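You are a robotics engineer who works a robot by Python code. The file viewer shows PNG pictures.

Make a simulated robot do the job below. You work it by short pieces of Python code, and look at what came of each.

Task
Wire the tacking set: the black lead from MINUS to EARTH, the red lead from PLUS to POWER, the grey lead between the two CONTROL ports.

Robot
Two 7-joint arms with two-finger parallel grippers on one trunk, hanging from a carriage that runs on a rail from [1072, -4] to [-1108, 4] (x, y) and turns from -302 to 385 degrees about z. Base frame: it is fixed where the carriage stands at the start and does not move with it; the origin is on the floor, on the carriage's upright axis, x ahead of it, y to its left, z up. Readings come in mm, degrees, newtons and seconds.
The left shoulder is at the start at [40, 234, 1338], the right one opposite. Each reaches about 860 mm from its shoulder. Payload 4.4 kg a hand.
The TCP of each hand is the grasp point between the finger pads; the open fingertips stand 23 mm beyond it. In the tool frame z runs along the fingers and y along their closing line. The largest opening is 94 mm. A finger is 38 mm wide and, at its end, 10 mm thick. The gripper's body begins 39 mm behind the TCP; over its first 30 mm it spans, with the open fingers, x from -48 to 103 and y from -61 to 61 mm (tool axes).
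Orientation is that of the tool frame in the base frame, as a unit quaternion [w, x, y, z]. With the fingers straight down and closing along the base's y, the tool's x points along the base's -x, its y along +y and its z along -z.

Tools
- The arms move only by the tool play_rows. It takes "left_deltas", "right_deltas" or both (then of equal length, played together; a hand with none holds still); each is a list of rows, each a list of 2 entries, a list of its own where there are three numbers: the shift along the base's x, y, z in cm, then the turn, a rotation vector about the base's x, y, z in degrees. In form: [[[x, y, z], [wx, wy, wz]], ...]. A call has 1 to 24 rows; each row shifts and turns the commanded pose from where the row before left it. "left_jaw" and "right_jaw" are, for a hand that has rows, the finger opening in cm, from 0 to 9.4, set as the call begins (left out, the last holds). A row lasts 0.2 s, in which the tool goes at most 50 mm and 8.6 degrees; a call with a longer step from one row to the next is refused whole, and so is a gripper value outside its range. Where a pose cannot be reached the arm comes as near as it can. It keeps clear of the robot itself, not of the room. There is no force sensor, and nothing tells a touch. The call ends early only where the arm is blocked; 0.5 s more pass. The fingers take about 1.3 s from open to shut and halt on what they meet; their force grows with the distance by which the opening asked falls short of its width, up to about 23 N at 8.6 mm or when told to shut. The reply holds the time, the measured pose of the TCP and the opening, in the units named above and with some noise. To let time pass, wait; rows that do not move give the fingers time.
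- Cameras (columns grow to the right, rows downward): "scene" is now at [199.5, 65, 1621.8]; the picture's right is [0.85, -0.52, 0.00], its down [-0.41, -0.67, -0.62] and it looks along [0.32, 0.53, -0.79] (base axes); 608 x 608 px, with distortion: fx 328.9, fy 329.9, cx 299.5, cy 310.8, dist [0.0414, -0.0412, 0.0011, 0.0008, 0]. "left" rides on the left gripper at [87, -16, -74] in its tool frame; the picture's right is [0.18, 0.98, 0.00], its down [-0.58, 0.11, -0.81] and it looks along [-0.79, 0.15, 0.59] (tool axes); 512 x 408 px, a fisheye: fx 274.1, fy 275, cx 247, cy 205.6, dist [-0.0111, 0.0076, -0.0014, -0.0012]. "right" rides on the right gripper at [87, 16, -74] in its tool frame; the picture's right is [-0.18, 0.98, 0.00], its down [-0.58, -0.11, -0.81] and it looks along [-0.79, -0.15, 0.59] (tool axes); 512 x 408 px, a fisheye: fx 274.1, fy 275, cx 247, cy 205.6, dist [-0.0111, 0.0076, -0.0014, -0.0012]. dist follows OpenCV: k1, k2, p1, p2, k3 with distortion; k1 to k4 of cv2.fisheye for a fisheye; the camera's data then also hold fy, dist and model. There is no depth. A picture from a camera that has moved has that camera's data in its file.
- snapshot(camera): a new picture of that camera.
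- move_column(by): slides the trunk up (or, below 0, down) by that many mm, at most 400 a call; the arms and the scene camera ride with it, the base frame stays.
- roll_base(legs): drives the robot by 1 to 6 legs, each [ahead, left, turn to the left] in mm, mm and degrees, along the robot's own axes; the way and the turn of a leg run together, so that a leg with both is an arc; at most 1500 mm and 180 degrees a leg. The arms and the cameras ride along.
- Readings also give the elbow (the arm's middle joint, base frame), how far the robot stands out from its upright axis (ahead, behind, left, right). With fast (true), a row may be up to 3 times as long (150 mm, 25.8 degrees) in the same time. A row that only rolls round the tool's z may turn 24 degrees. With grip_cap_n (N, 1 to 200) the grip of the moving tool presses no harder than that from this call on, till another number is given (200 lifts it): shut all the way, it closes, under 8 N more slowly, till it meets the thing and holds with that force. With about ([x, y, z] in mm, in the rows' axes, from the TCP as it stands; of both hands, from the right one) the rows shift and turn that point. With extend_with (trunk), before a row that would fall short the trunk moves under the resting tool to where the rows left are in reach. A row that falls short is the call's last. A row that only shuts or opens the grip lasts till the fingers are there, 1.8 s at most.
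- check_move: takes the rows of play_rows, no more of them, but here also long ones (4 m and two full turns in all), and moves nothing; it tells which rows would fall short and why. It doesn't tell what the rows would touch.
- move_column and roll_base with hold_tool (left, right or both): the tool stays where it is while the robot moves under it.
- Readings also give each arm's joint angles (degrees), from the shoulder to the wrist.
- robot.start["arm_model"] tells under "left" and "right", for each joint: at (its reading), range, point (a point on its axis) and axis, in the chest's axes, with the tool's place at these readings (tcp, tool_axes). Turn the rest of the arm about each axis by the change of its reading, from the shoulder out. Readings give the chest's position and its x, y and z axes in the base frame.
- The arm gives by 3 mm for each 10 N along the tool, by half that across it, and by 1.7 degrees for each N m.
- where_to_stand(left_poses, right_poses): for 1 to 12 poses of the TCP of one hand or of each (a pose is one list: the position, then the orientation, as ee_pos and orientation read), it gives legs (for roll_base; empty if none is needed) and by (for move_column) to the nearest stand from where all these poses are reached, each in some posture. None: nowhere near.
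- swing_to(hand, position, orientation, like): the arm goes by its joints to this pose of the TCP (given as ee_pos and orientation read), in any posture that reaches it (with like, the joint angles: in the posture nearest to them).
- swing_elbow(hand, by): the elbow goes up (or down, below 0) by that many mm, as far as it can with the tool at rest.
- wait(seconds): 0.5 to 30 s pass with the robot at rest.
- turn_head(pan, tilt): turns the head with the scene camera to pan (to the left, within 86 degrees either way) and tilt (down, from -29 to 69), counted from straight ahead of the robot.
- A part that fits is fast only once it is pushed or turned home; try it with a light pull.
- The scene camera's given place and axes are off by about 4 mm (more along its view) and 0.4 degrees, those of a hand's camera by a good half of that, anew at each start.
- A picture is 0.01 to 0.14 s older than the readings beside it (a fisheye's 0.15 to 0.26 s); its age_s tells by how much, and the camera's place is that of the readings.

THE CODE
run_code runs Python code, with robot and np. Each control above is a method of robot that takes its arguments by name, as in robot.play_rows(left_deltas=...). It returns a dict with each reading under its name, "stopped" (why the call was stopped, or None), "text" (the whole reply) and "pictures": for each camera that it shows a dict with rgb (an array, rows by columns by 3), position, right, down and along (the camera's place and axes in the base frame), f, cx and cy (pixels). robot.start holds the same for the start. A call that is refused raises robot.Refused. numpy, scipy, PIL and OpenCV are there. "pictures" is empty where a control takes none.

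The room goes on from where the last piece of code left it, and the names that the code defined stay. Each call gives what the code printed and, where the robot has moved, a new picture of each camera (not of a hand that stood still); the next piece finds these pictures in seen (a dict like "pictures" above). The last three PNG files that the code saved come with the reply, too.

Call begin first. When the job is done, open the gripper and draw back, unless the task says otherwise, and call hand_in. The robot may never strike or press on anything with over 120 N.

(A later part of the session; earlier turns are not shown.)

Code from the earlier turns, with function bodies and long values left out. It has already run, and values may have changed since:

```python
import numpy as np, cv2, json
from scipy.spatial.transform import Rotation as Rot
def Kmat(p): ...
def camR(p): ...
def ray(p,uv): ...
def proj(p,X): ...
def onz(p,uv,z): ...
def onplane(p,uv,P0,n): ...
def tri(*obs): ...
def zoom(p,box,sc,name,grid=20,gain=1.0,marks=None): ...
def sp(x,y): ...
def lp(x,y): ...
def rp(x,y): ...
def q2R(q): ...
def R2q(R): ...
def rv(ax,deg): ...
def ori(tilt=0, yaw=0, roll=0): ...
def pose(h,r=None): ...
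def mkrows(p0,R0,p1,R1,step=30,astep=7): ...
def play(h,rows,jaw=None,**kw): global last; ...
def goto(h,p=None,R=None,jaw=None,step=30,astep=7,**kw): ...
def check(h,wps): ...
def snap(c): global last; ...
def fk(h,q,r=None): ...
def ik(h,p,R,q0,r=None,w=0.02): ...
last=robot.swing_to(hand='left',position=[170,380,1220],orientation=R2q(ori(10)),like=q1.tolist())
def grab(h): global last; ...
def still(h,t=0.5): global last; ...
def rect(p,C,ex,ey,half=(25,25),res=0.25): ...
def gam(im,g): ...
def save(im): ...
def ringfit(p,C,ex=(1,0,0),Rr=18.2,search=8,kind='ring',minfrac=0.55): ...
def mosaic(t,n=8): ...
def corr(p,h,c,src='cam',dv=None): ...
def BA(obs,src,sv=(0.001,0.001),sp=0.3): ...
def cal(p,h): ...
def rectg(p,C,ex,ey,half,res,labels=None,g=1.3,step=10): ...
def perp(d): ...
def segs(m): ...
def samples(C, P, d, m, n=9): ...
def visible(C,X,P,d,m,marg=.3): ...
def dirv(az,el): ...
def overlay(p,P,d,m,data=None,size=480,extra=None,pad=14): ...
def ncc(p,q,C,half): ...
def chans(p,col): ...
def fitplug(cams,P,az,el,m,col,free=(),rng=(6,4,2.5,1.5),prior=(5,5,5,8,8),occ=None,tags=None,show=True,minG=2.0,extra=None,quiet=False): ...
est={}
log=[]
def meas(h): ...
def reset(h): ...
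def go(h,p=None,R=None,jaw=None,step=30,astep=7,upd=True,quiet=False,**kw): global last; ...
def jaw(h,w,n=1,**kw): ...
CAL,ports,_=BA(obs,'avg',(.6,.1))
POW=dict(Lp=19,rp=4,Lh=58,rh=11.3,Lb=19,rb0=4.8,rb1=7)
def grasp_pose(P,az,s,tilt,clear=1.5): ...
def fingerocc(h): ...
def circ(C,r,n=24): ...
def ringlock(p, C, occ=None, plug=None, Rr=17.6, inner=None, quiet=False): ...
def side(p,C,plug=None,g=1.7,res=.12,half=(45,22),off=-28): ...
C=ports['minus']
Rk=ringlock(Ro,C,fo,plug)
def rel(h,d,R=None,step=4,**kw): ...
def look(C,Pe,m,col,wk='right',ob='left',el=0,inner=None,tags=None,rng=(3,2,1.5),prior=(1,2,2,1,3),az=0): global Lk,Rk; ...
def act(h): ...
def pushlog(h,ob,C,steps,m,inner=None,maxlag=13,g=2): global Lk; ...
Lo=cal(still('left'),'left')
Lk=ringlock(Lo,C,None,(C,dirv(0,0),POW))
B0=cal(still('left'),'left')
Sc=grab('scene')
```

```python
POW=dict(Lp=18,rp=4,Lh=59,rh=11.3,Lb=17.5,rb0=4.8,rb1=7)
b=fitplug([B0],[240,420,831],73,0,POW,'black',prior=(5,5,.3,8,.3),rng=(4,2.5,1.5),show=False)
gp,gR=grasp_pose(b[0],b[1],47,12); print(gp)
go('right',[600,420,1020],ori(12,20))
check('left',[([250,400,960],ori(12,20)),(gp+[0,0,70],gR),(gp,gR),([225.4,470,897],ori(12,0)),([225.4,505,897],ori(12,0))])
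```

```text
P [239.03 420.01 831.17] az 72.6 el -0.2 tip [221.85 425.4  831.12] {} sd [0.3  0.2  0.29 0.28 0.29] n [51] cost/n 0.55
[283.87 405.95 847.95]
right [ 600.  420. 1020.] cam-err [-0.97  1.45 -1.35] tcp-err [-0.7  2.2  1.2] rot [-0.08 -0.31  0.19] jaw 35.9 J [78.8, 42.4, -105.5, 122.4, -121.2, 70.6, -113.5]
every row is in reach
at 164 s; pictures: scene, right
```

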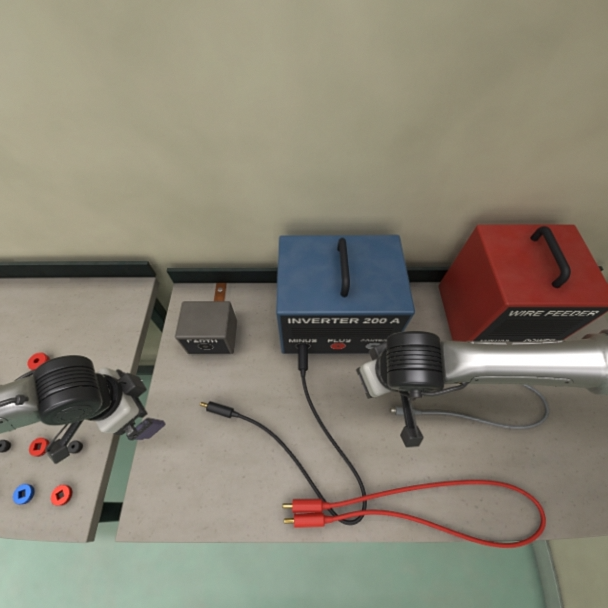

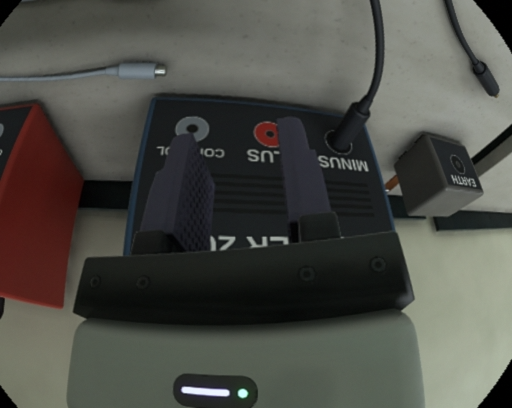

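```python
save(zoom(seen['scene'],(260,470,420,545),8,None))
def pick(h,P,az,m,col,s,tilt,opening,z=831,tags=None,clear=1.5,down=True):
    gp,gR=grasp_pose(P,az,s,tilt,clear)
    if not go(h,gp+[0,0,70],gR,jaw=opening): return
    A1=cal(still(h),h); o1=fingerocc(h)
    if not go(h,gp+[0,0,32],gR,step=15): return
    A2=cal(still(h),h); o2=fingerocc(h)
    b=fitplug([A1,A2],[P[0],P[1],z],az,0,m,col,prior=(4,4,.3,5,.3),rng=(5,3,2,1.5),occ=lambda p,X:(o1 if p is A1 else o2)(p,X),tags=tags)
    return b
go('left',[250,400,960],ori(12,20),jaw=3.6)
b=pick('left',b[0],b[1],POW,'black',47,12,3.6)
```

```text
left [250. 400. 960.] cam-err [1.75 0.12 0.94] tcp-err [ 0.9 -1.2 -1.4] rot [-0.32 -0.09  0.14] jaw 36.0 J [60.3, 48.2, -94.7, 121.7, 46.8, -80.4, 100.2]
left [283.87 405.95 917.95] cam-err [0.48 1.15 0.25] tcp-err [0.23 1.05 0.35] rot [-0.11 -0.22 -0.06] jaw 36.0 J [50.7, 37.5, -86.0, 110.2, 47.4, -92.2, 147.4]
left [283.87 405.95 879.95] cam-err [-0.09  1.46  0.24] tcp-err [ 0.73  0.65 -0.55] rot [-0.15  0.01 -0.26] jaw 36.0 J [47.8, 36.0, -87.0, 105.2, 44.3, -88.3, 145.9]
P [236.18 421.53 831.85] az 72.7 el 0.1 tip [219.   426.88 831.89] {} sd [0.33 0.1  0.23 0.12 0.25] n [44, 42] cost/n 1.09
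at 171 s; pictures: scene, left, p030.png, p031.png
```

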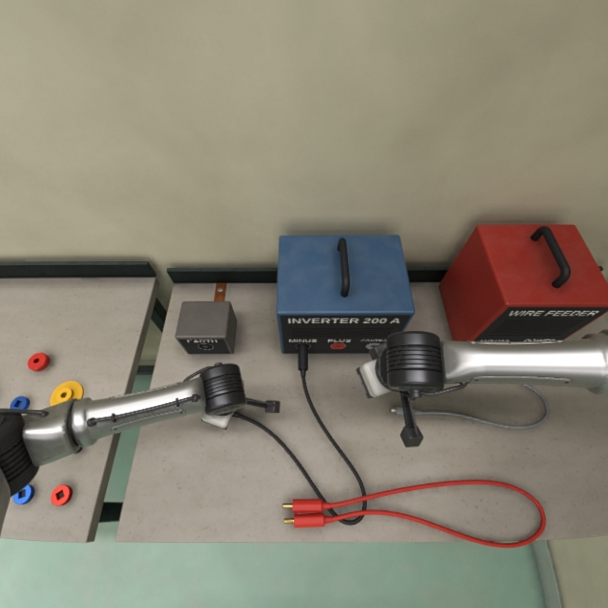

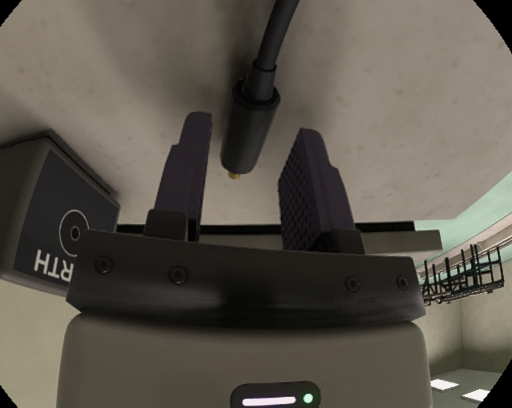

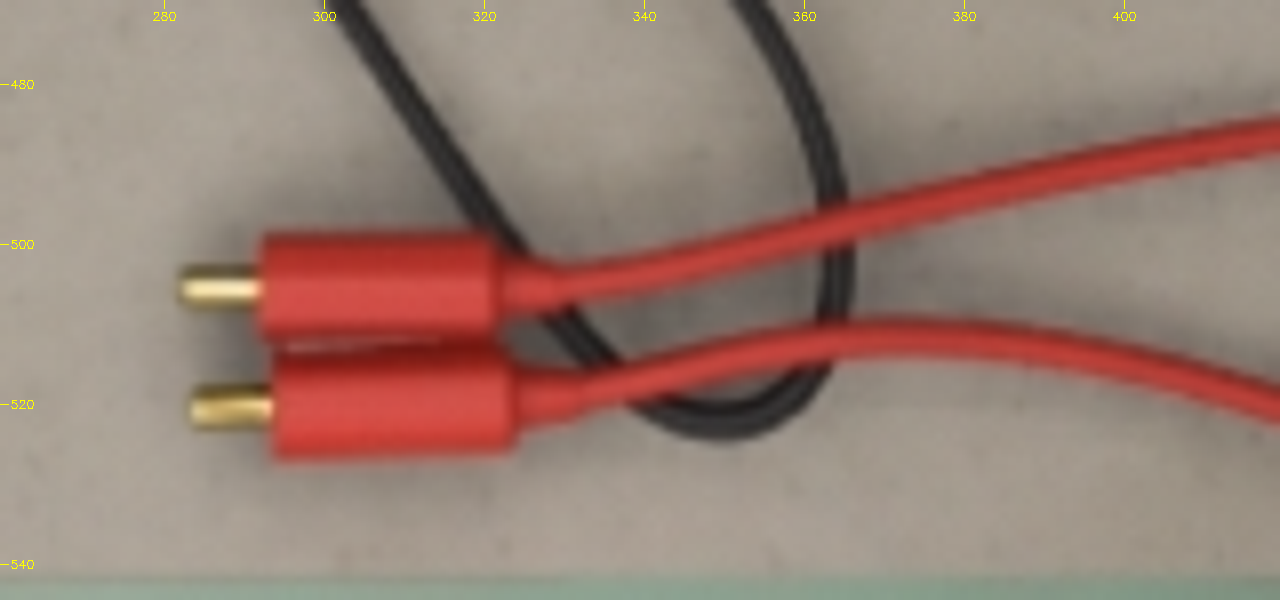

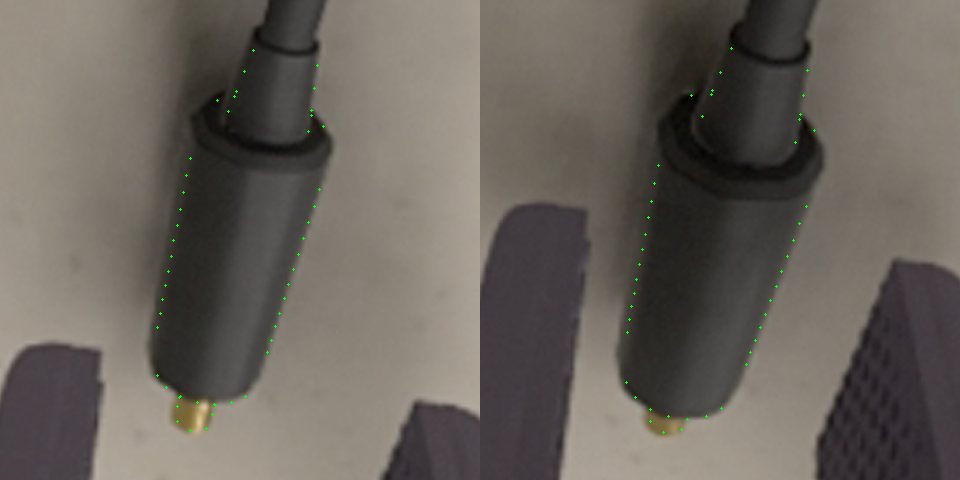

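```python
gp,gR=grasp_pose([237.7,420.8,831],72.7,47,12)
go('left',gp,gR,step=8)
jaw('left',0,grip_cap_n=200)
G1=still('left')
go('left',gp+[0,0,45],gR,step=10)
C=ports['earth']
go('left',[C[0],461,897],ori(12,0),step=10,astep=4)
G2=still('left')
save(np.hstack([zoom(p,(160,60,340,240),3,None,gain=1.7) for p in (G1,G2)]))
check('right',[([450,420,1000],ori(15,50)),([350,465,905],ori(22,68))])
```

```text
left [282.57 406.82 847.95] cam-err [-1.44 -0.91 -0.19] tcp-err [-0.97 -0.32  0.45] rot [-0.11 -0.07 -0.23] jaw 36.0 J [46.0, 34.8, -88.4, 100.6, 42.3, -84.3, 145.1]
left jaw 22.8
left [282.57 406.82 892.95] cam-err [ 0.06 -0.28  0.42] tcp-err [ 1.13 -0.62 -0.75] rot [-0.22 -0.05 -0.31] jaw 22.8 J [49.1, 36.7, -87.1, 107.1, 45.5, -89.3, 146.5]
left [225.41 461.   897.  ] cam-err [ 1.46  1.14 -0.6 ] tcp-err [ 2.09  1.5  -1.8 ] rot [-0.01  0.01  0.12] jaw 22.6 J [61.6, 46.1, -100.2, 104.4, 48.8, -62.3, 71.9]
every row is in reach
at 180 s; pictures: scene, left, p032.png
```

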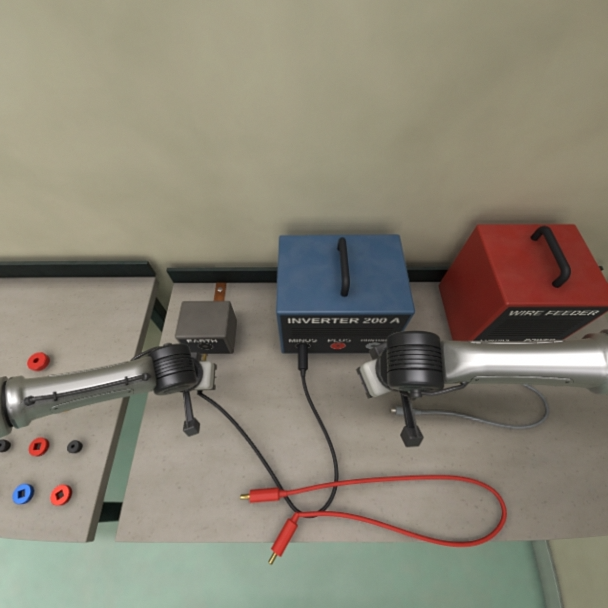

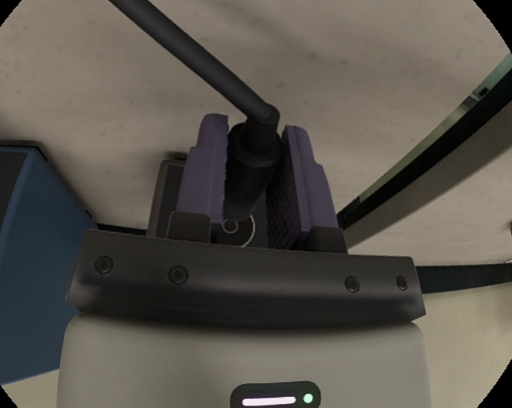

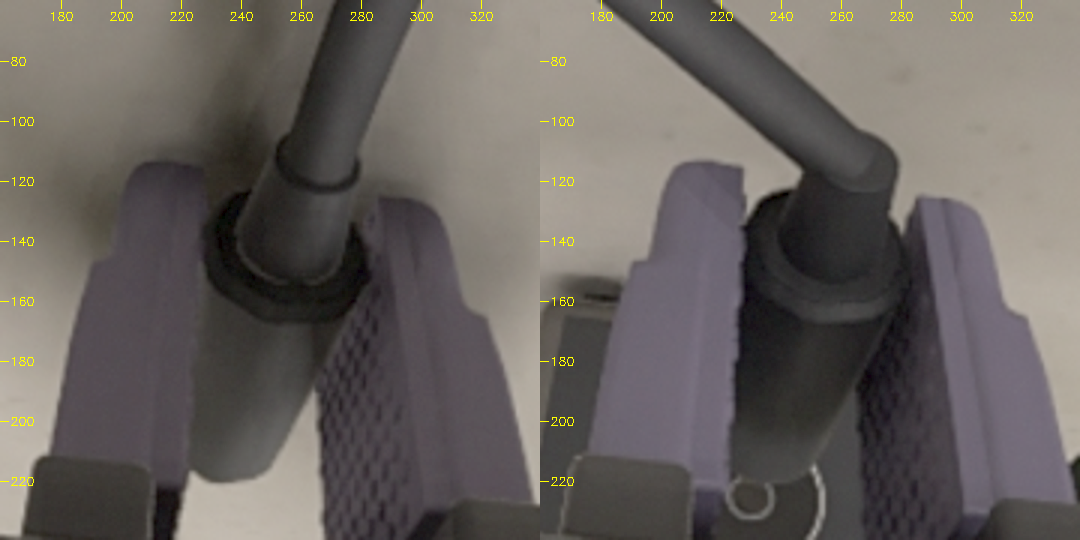

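```python
check('right',[([520,260,1000],ori(5,20)),([470,230,960],ori(0,40))])
go('right',[520,260,1000],ori(5,20),jaw=9.4)
go('right',[470,230,960],ori(0,40))
Q1=cal(still('right'),'right'); Sc=grab('scene')
save(np.hstack([rectg(p,[420,210,831],[1,0,0],[0,-1,0],(130,110),.35) for p in (Q1,Sc)]))
```

```text
every row is in reach
right [ 520.  260. 1000.] cam-err [ 2.2   0.86 -0.39] tcp-err [-0.8  2.  -0.1] rot [ 0.02  0.04 -0.22] jaw 93.6 J [68.6, 27.3, -108.1, 137.2, -128.5, 86.5, -85.7]
right [470. 230. 960.] cam-err [-0.24  0.3   0.93] tcp-err [-0.4  1.9  0.8] rot [ 0.1  -0.14  0.34] jaw 93.6 J [67.1, 15.4, -113.6, 129.0, -126.0, 83.1, -100.0]
at 184 s; pictures: scene, right, p033.png
```

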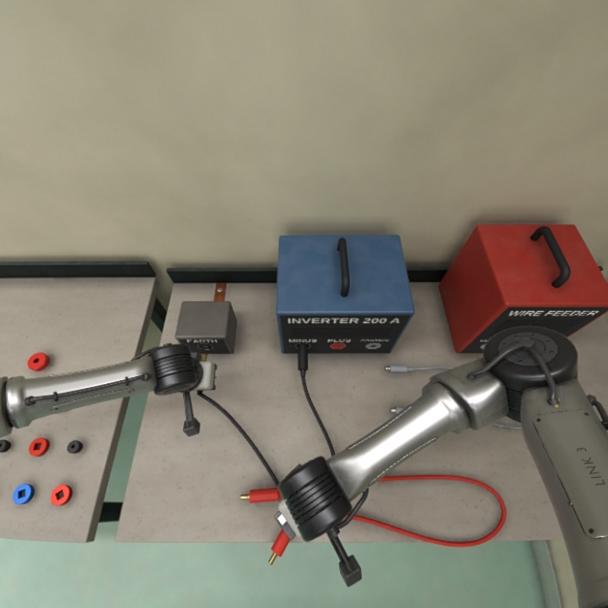

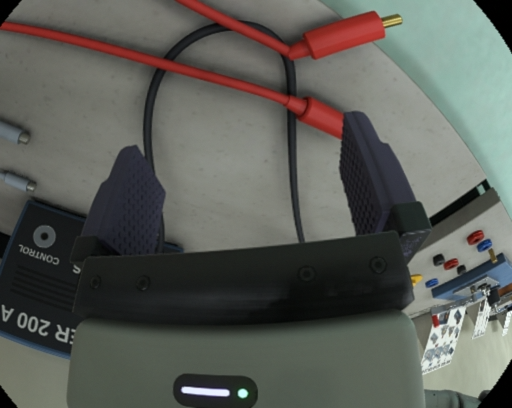

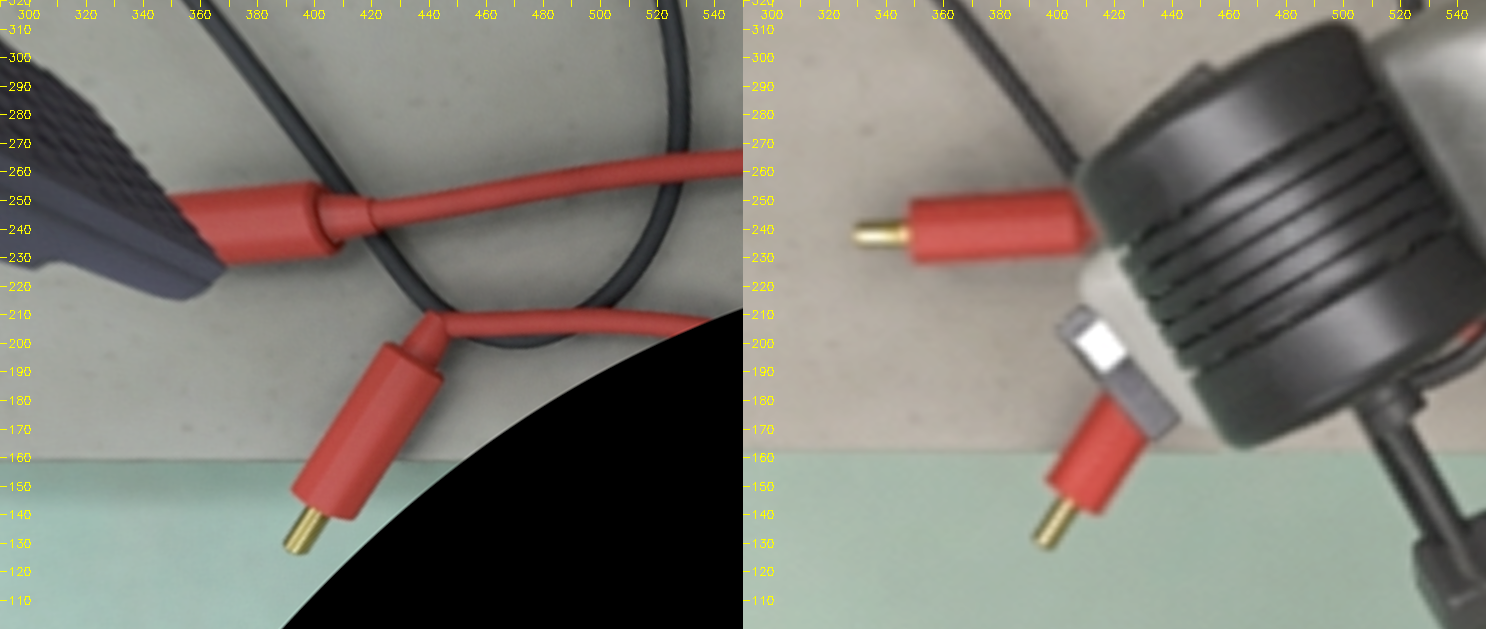

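```python
r2=fitplug([Q1],[403,143,831],147,0,POW,'red',prior=(5,5,.5,8,3),rng=(5,3,2,1.5),show=False)
d=dirv(r2[1],0); gp=r2[0]-31*d; gp[2]=845.5; gR=ori(0,r2[1]-180); print(gp)
check('right',[(gp+[0,0,60],gR),(gp,gR),(gp+[-20,10,0],ori(0,-70))])
go('right',gp+[0,0,70],gR,jaw=3.6)
A1=cal(still('right'),'right'); o1=fingerocc('right')
go('right',gp+[0,0,35],gR,step=15)
A2=cal(still('right'),'right'); o2=fingerocc('right')
r2=fitplug([Q1,A1,A2],r2[0],r2[1],0,POW,'red',prior=(4,4,4,5,5),rng=(5,3,2,1.5),occ=lambda p,X:(o1 if p is A1 else o2)(p,X)|(p is Q1))
```

```text
P [403.38 144.2  831.13] az 147.0 el -0.1 tip [393.58 129.1  831.11] {} sd [0.27 0.17 0.46 0.48 1.08] n [50] cost/n 0.33
[420.24 170.22 845.5 ]
every row is in reach
right [420.24 170.22 915.5 ] cam-err [ 1.2  -0.88 -0.34] tcp-err [ 0.96 -1.22  0.  ] rot [ 0.19 -0.05 -0.2 ] jaw 36.4 J [43.4, 10.5, -105.0, 122.7, -140.8, 97.6, -32.0]
right [420.24 170.22 880.5 ] cam-err [ 0.05 -0.15 -0.66] tcp-err [ 0.56  0.08 -0.4 ] rot [ 0.13 -0.19  0.01] jaw 36.4 J [42.0, 10.9, -107.3, 117.7, -143.4, 92.7, -34.2]
P [404.16 142.93 834.12] az 146.7 el -1.0 tip [394.27 127.9  833.81] {} sd [0.07 0.09 0.16 0.08 0.26] n [45, 48, 47] cost/n 1.29
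at 189 s; pictures: scene, right, p034.png
```

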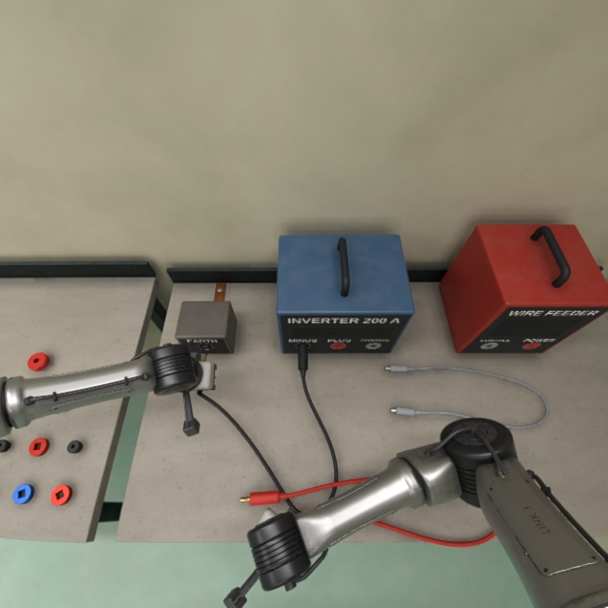

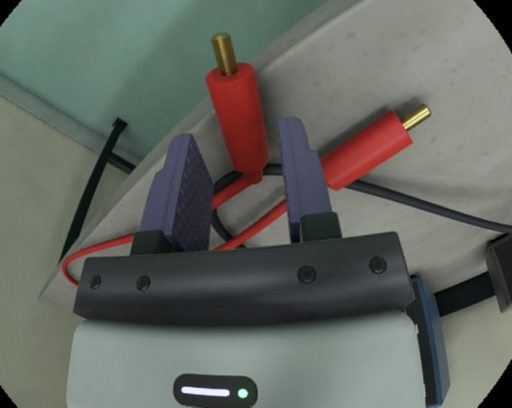

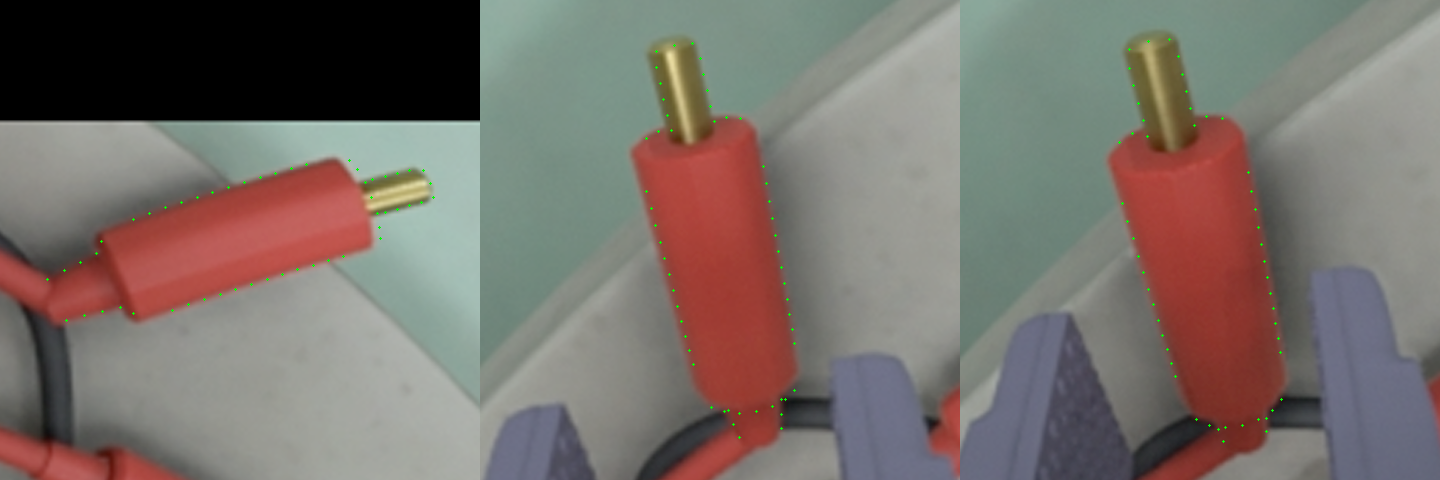

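```python
d=dirv(146.8,0); gp=np.array([403.8,143.5,845.5])-31*d; gR=ori(0,146.8-180)
go('right',gp,gR,step=8)
jaw('right',0,grip_cap_n=200)
go('right',gp+[0,0,10],gR,step=5)
np_=np.array([436,209,855.5])+46*dirv(110,0)
go('right',np_,ori(0,-70),step=6,astep=4)
go('right',np_-[0,0,9.5],ori(0,-70),step=5)
jaw('right',3.1)
go('right',np_+[0,0,50],ori(0,-70),step=12)
```

```text
right [420.77 169.44 845.5 ] cam-err [-0.46 -0.51 -1.03] tcp-err [-0.87 -0.44 -0.5 ] rot [ 0.13 -0.02  0.21] jaw 36.4 J [40.4, 11.0, -109.3, 112.5, -145.8, 88.0, -35.8]
right jaw 23.0
right [420.77 169.44 855.5 ] cam-err [ 0.57 -2.08  0.72] tcp-err [-0.07  0.36 -0.7 ] rot [ 0.17 -0.03  0.2 ] jaw 24.3 J [40.9, 11.1, -108.8, 114.3, -145.1, 89.4, -35.2]
right [392.77 193.27 855.5 ] cam-err [ 0.18 -1.11  2.3 ] tcp-err [ 0.33 -1.27  1.9 ] rot [-0.26  0.02  0.18] jaw 23.3 J [33.5, 9.4, -97.5, 109.3, -147.7, 94.3, -9.1]
right [392.77 193.27 846.  ] cam-err [ 0.95 -0.86  8.85] tcp-err [ 0.93 -0.17  9.5 ] rot [-0.53  0.94  0.32] jaw 23.4 J [33.4, 9.7, -97.4, 109.0, -147.7, 92.9, -9.6]
right jaw 31.0
right [392.77 193.27 905.5 ] cam-err [-0.4  -0.26 -3.74] tcp-err [-0.27 -0.07 -2.  ] rot [0.01 0.1  0.12] jaw 31.0 J [40.9, 8.0, -100.3, 115.6, -141.0, 97.1, -1.5]
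at 198 s; pictures: scene, right
```

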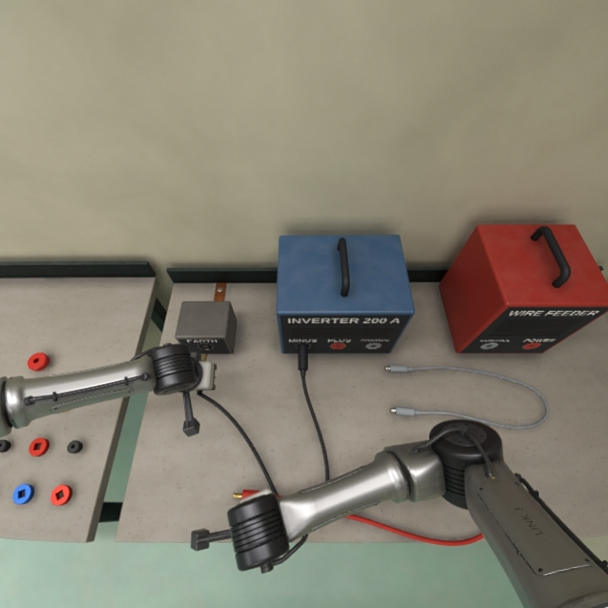

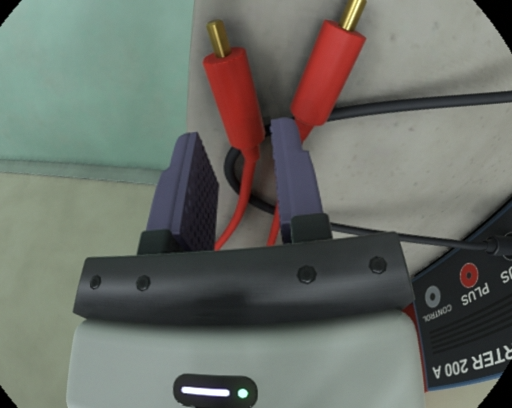

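```python
reset('right')
go('right',[400,205,925],ori(-5,-70),jaw=9.4)
Q1=cal(still('right'),'right')
go('right',[420,250,925],ori(0,0))
Q2=cal(still('right'),'right')
go('right',[470,250,935],ori(0,45))
Q3=cal(still('right'),'right')
save(mosaic([rectg(p,[420,215,830],[1,0,0],[0,-1,0],(95,65),.25) for p in (Q1,Q2,Q3)],2))
```

```text
right [400. 205. 925.] cam-err [ 2.75 -0.12 -0.33] tcp-err [ 1.8 -0.6  0.7] rot [ 0.31 -0.29 -0.39] jaw 93.7 J [42.3, 11.4, -97.3, 119.9, -138.8, 94.7, -2.6]
right [420. 250. 925.] cam-err [-0.77 -0.46 -0.21] tcp-err [-0.7 -0.4 -2. ] rot [ 0.16 -0.16 -0.22] jaw 93.7 J [61.7, 9.5, -110.8, 116.7, -126.8, 82.5, -65.1]
right [470. 250. 935.] cam-err [0.24 0.01 0.99] tcp-err [-1.   1.1  0.7] rot [ 0.31 -0.12  0.25] jaw 93.7 J [72.6, 12.9, -121.1, 124.1, -125.3, 73.3, -104.2]
at 205 s; pictures: scene, right, p035.png
```

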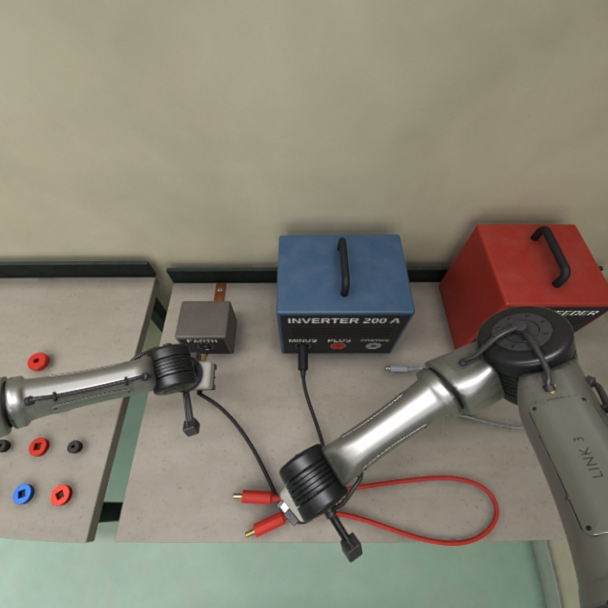

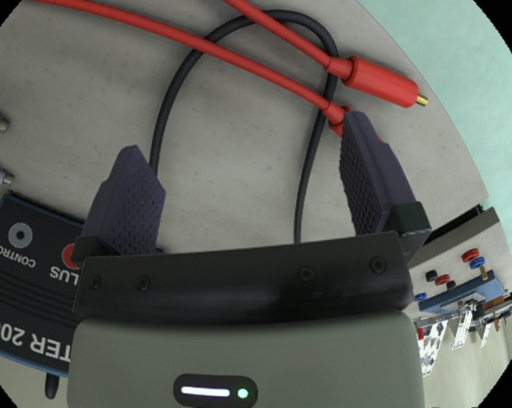

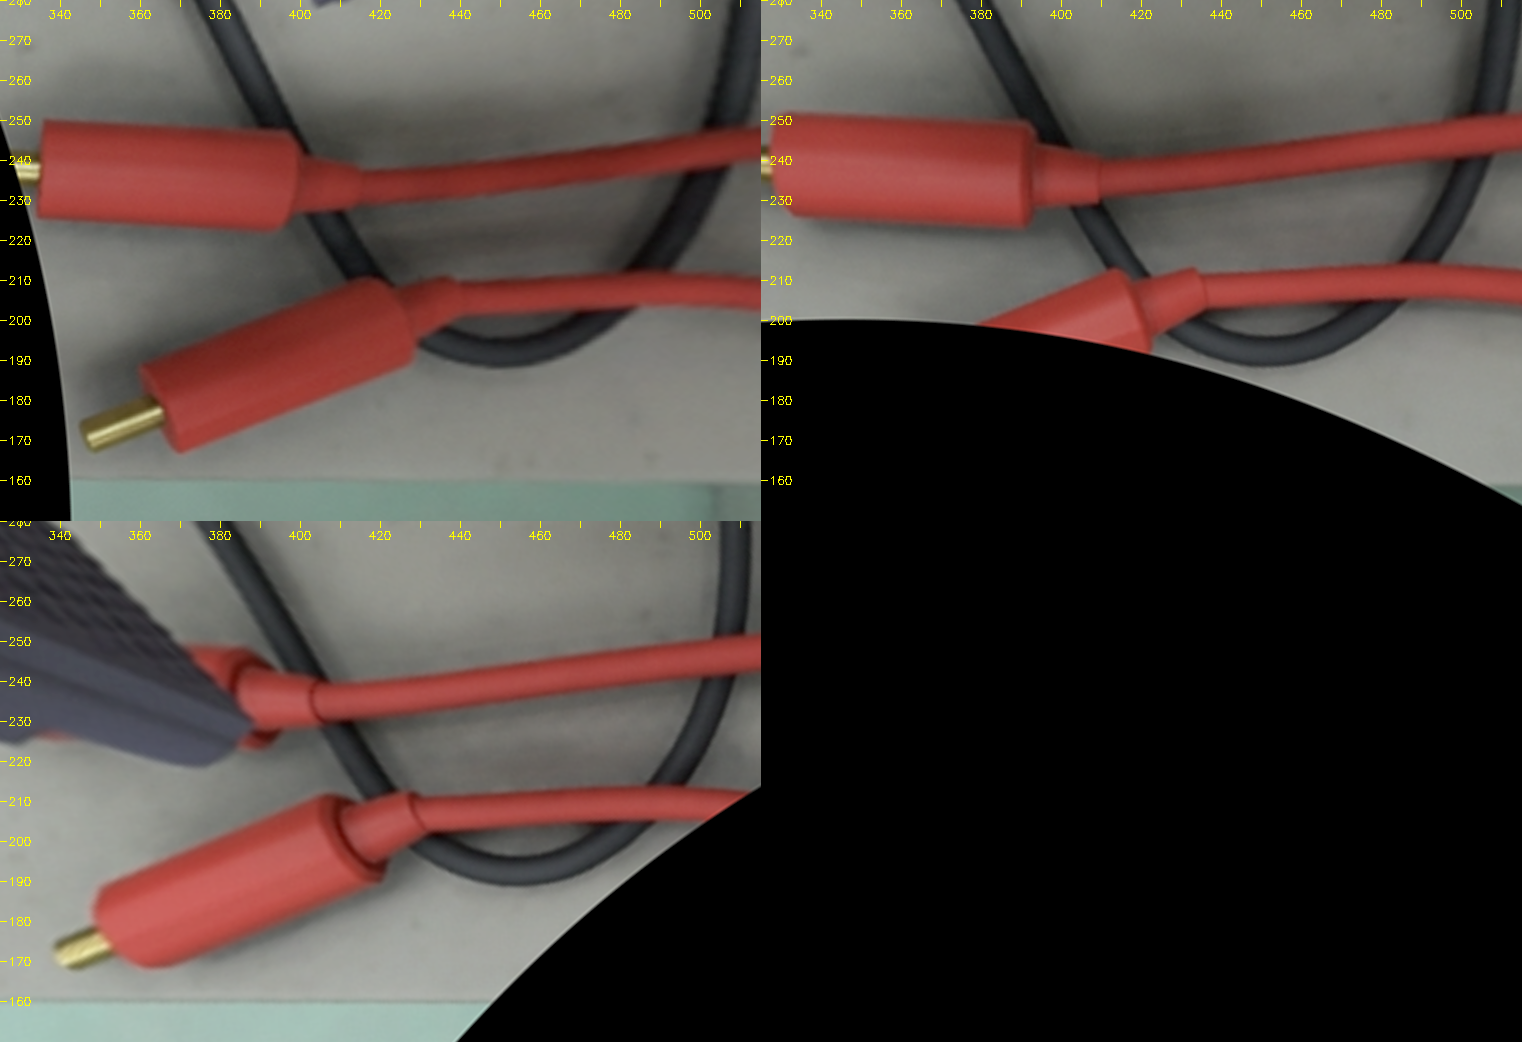

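```python
go('right',[450,420,1000],ori(15,50))
go('right',[360,465,960],ori(22,68))
go('right',[355,468,905],ori(22,68))
reset('left')
C=ports['earth']; Pe=est['left'][0]+[0,47,-16]
f=look(C,Pe,POW,'black',wk='left',ob='right')
```

```text
right [ 450.  420. 1000.] cam-err [-0.36 -0.74 -0.58] tcp-err [-0.2  0.1  0.3] rot [-0.08  0.16  0.05] jaw 93.7 J [83.5, 19.3, -113.5, 111.4, -118.6, 58.8, -128.3]
right [360. 465. 960.] cam-err [ 0.52 -0.69 -0.01] tcp-err [-1.4  0.1 -0.1] rot [-0.01  0.07 -0.17] jaw 93.7 J [78.7, 7.7, -113.5, 91.1, -113.2, 45.4, -153.7]
right [355. 468. 905.] cam-err [ 0.69 -0.79  0.06] tcp-err [ 0.6 -0.1 -0.5] rot [ 0.    0.11 -0.16] jaw 93.7 J [73.2, 5.1, -115.6, 83.2, -115.3, 41.4, -156.1]
ring at [1.42 0.   0.3 ] r 17.60 n 83 rms 0.10 shift [-0.39 -0.64 -0.02]
ring at [-0.54  0.    0.17] r 17.59 n 25 rms 0.09 shift [ 0.54 -0.01 -0.17]
P [228.   507.92 881.05] az -0.9 el 1.4 tip [228.26 525.91 881.5 ] {} sd [0.24 0.2  0.16 0.24 0.36] n [21, 21] cost/n 0.53
tip - port [  2.85 -22.46   1.28]  face - port [  2.59 -40.46   0.83]
at 210 s; pictures: scene, right, p036.png
```

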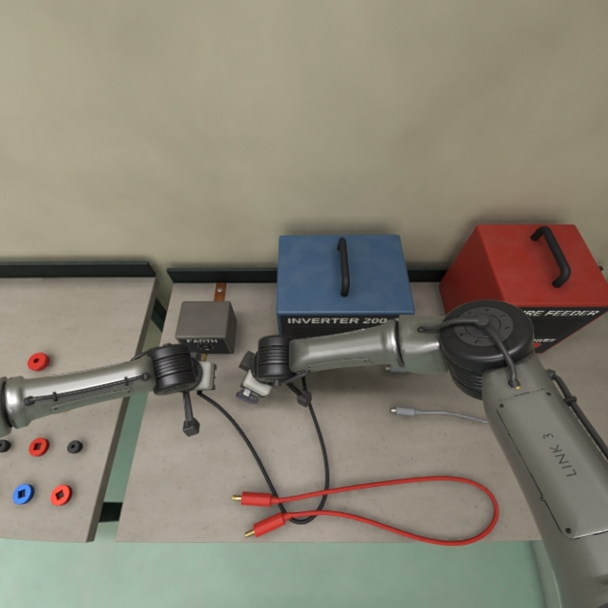

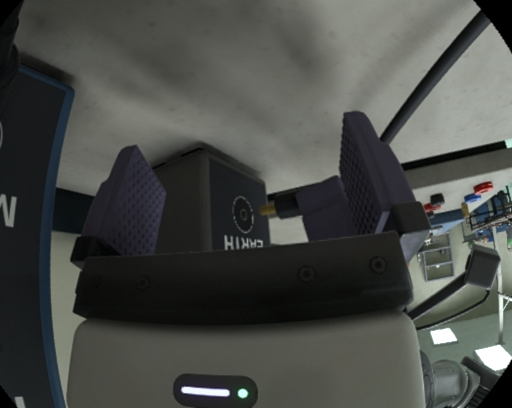

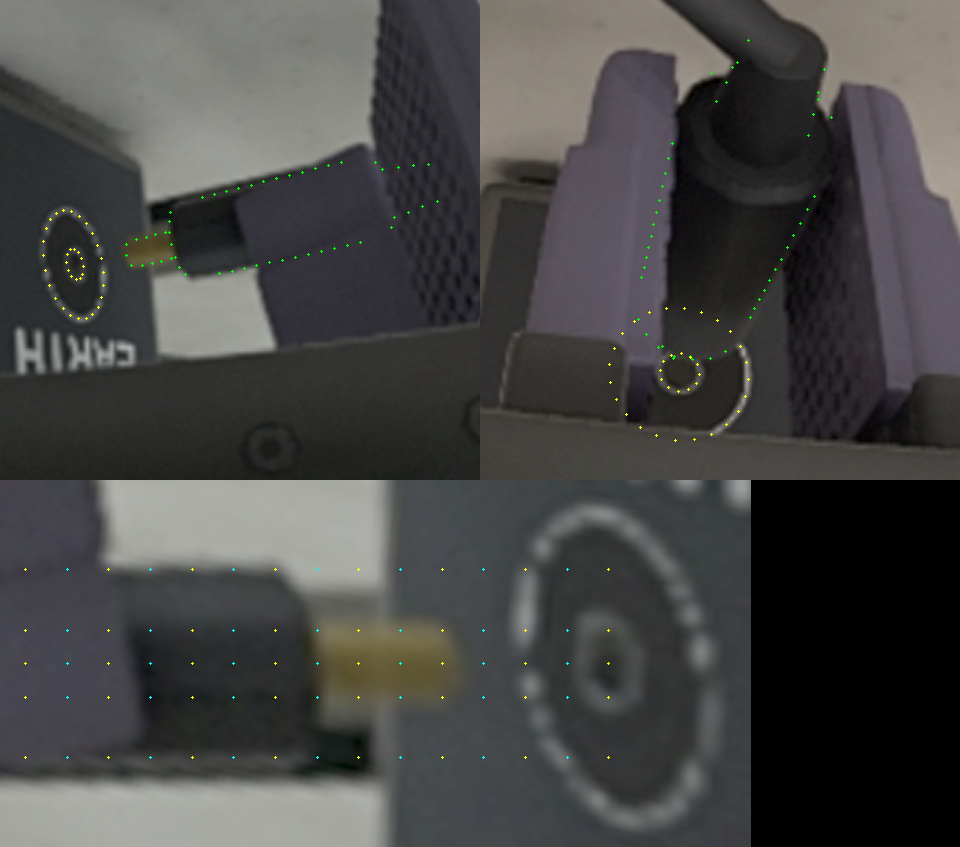

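```python
print(est['left'][0],Rot.from_matrix(est['left'][1]@ori(12).T).as_rotvec(degrees=True))
dd=np.array([-2.4,17.5,-1.0])
rel('left',dd)
f=look(C,f[0]+dd,POW,'black',wk='left',ob='right')
save(zoom(Rk,(200,130,300,250),8,None,gain=2,marks=proj(Rk,np.vstack([f[0]+circ([0,0,0],11.3,36),f[0]+circ([0,-57,0],11.3,36),circ(C,17.6,36)]))))
```

```text
[226.59 461.25 895.85] [ 0.11 -0.03  0.22]
left [224.19 478.75 894.85] cam-err [-1.75  2.32  0.5 ] tcp-err [-1.39 -0.45  0.55] rot [-0.14  0.05  0.03] jaw 22.8 J [62.0, 45.1, -99.5, 100.9, 50.8, -61.4, 69.2]
ring at [1.21 0.   0.36] r 17.56 n 78 rms 0.07 shift [-0.32 -0.56 -0.12]
ring at [-1.66  0.    0.3 ] r 17.61 n 26 rms 0.10 shift [ 1.65  0.04 -0.32]
P [225.77 525.22 880.4 ] az -0.8 el 0.5 tip [226.   543.22 880.55] {} sd [0.23 0.24 0.15 0.22 0.21] n [26, 23] cost/n 0.73
tip - port [ 0.6  -5.15  0.33]  face - port [  0.36 -23.15   0.18]
at 212 s; pictures: scene, left, p037.png, p038.png
```

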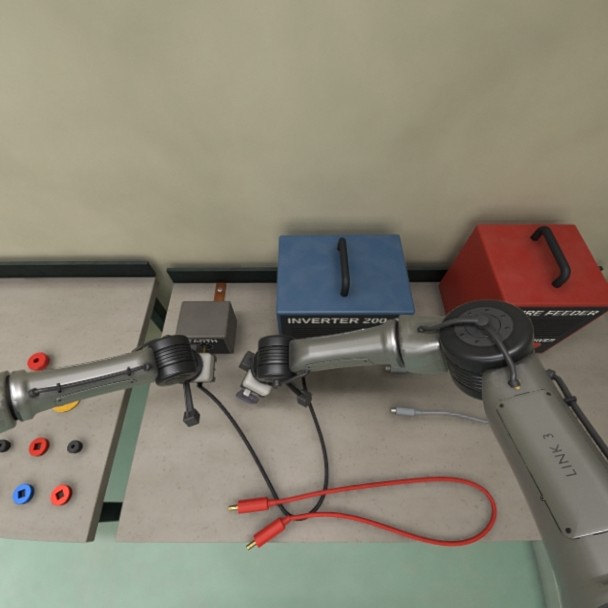

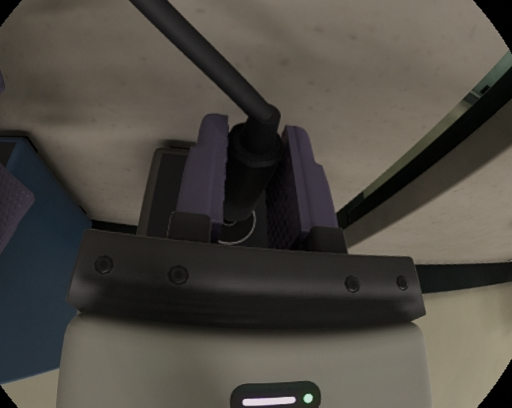

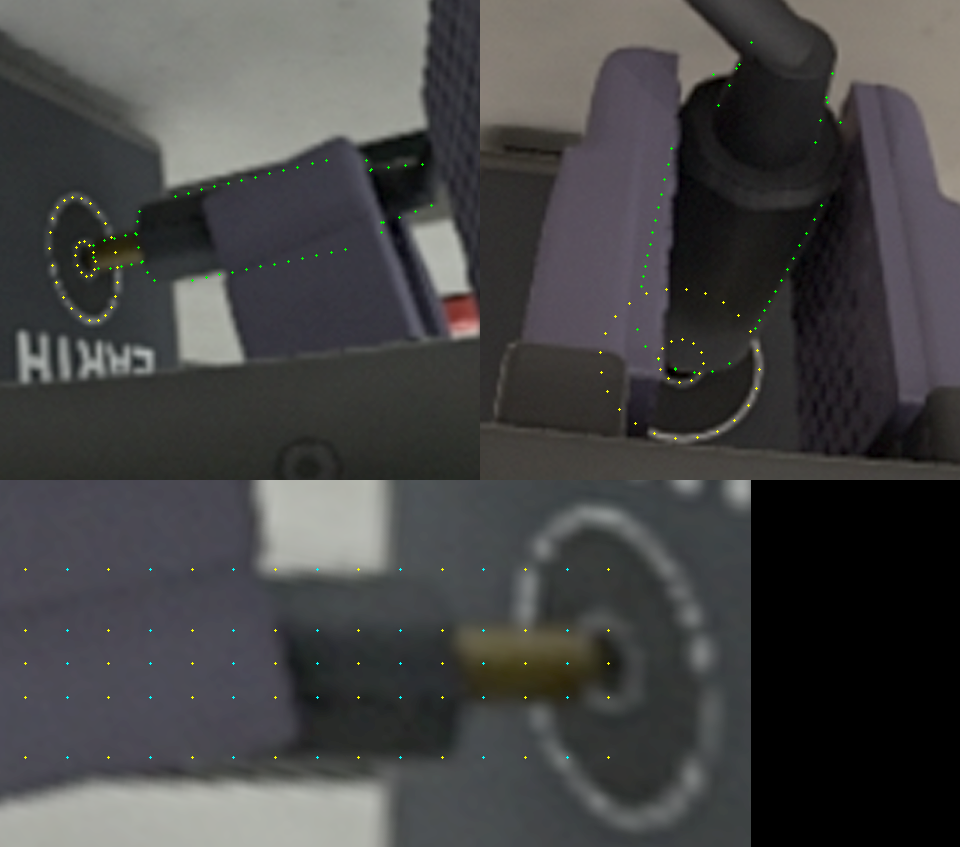

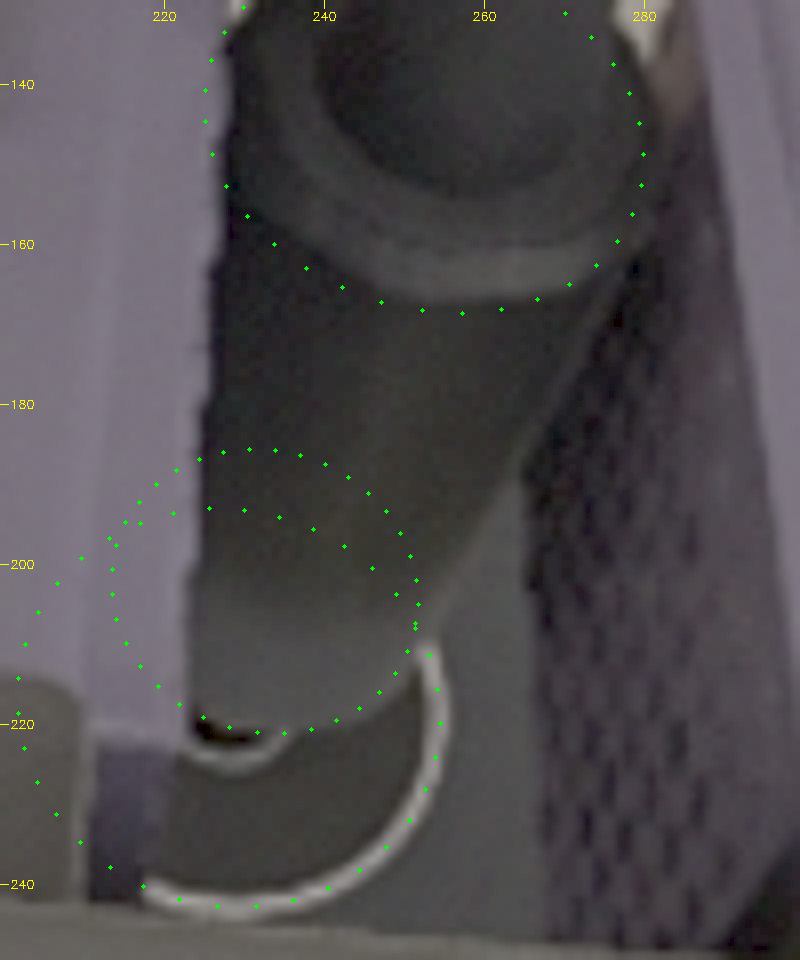

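```python
rel('left',[-0.2,0,-0.2],quiet=True)
pushlog('left','right',C,[6,3,3,5],POW,maxlag=6)
```

```text
cmd y 484.8 act [224.26 483.74 895.59] lag [-0.27  1.01 -0.94] chest [450.2, -3.0, 1335.9] jaw 22.8 ringshift [-0.16 -0.43 -0.42]
cmd y 487.8 act [224.34 483.91 895.68] lag [-0.35  3.84 -1.03] chest [450.0, -3.5, 1337.8] jaw 22.8 ringshift [ 0.14 -0.3  -1.26]
cmd y 490.8 act [223.58 484.13 895.94] lag [ 0.4   6.62 -1.29] chest [450.4, -4.6, 1336.3] jaw 22.8 ringshift [ 0.32  0.32 -0.44]
at 216 s; pictures: scene, left, p039.png
```

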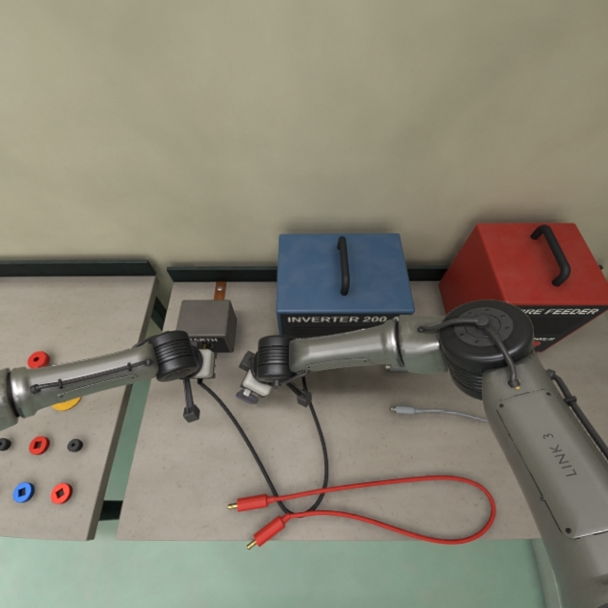

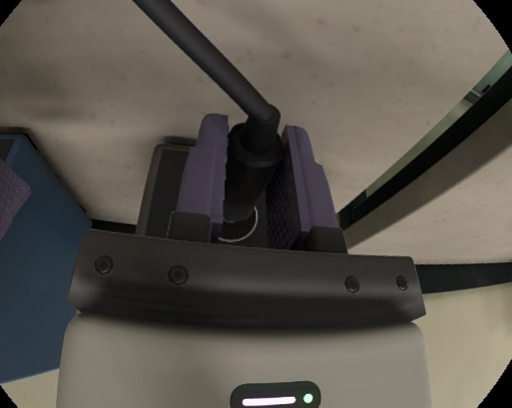

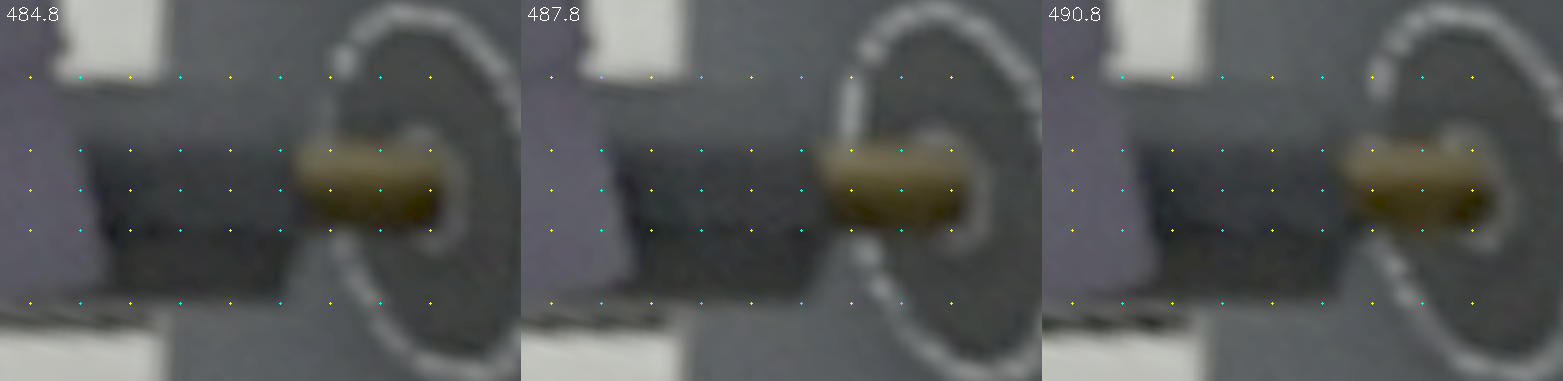

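```python
def feel(h,offs,ycontact,thr=1.3):
    base=est[h][0].copy()
    for ox,oz in offs:
        go(h,base+[ox,0,oz],upd=False,quiet=True,step=1); a=.6*log[-1][2]+.4*log[-1][3]
        print((ox,oz),'act',a,'lag',est[h][0]-a)
        if a[1]>ycontact+thr: return True
    return False
rel('left',[0,-3.8,0],quiet=True)
r=feel('left',[(0,-.8),(0,-1.5),(.9,-1.1),(1.4,0),(-.9,-1.1),(-1.4,0),(0,0)],484,1.8); print(r)
pushlog('left','right',C,[0.01],POW)
```

```text
(0, -0.8) act [223.58 484.27 895.97] lag [ 0.41  2.69 -2.12]
(0, -1.5) act [224.05 484.18 894.91] lag [-0.07  2.77 -1.76]
(0.9, -1.1) act [224.09 484.23 894.94] lag [ 0.8   2.72 -1.39]
(1.4, 0) act [224.38 483.97 896.35] lag [ 1.01  2.98 -1.7 ]
(-0.9, -1.1) act [224.06 484.29 895.9 ] lag [-0.98  2.66 -2.35]
(-1.4, 0) act [223.96 487.5  895.61] lag [-1.37 -0.55 -0.96]
True
cmd y 487.0 act [223.92 487.53 895.55] lag [-1.34 -0.57 -0.9 ] chest [451.3, -2.0, 1335.8] jaw 22.8 ringshift [-0.34 -0.4   0.32]
at 220 s; pictures: scene, left, p040.png
```

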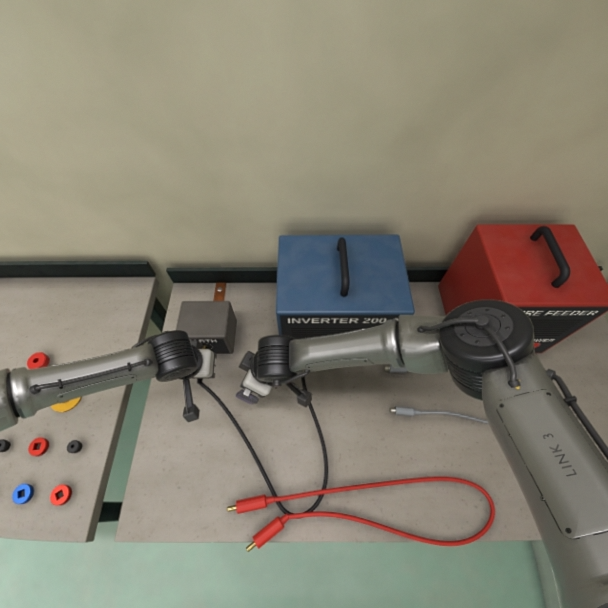

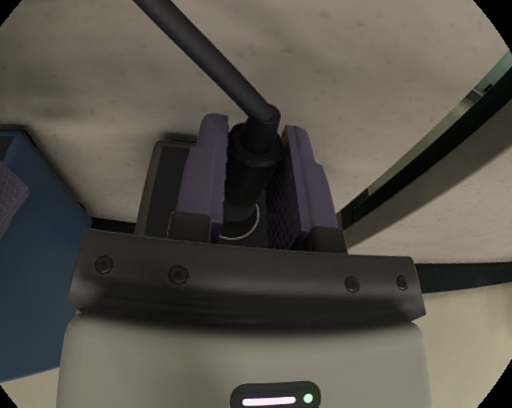

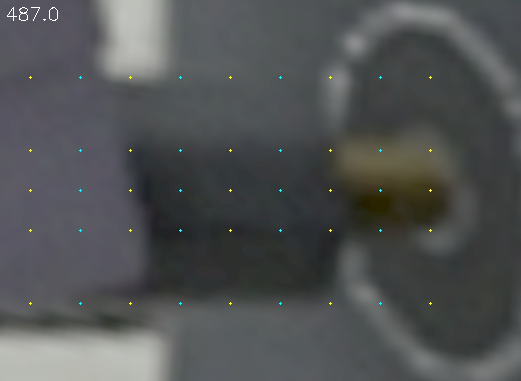

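```python
rel('left',[0.5,0,0.1],quiet=True)
pushlog('left','right',C,[8,6,4,2,2],POW,maxlag=11)
```

```text
cmd y 495.0 act [223.51 494.14 895.64] lag [-0.42  0.82 -0.89] chest [450.7, -2.1, 1335.9] jaw 22.8 ringshift [-0.24 -0.22  0.36]
cmd y 501.0 act [224.16 496.17 895.67] lag [-1.08  4.79 -0.92] chest [449.4, -3.6, 1337.0] jaw 22.8 ringshift [-0.48 -0.62  0.34]
cmd y 505.0 act [223.65 497.14 895.74] lag [-0.57  7.82 -0.99] chest [450.0, -4.0, 1335.6] jaw 22.8 ringshift [-0.19 -0.28  0.03]
cmd y 507.0 act [224.65 501.78 895.99] lag [-1.56  5.19 -1.24] chest [450.1, -3.7, 1336.1] jaw 22.8 ringshift [-0.09 -0.15 -0.02]
cmd y 509.0 act [224.4  502.16 896.83] lag [-1.32  6.81 -2.08] chest [450.0, -3.8, 1336.1] jaw 22.8 ringshift [-0.16 -0.24  0.04]
at 227 s; pictures: scene, left, p041.png
```

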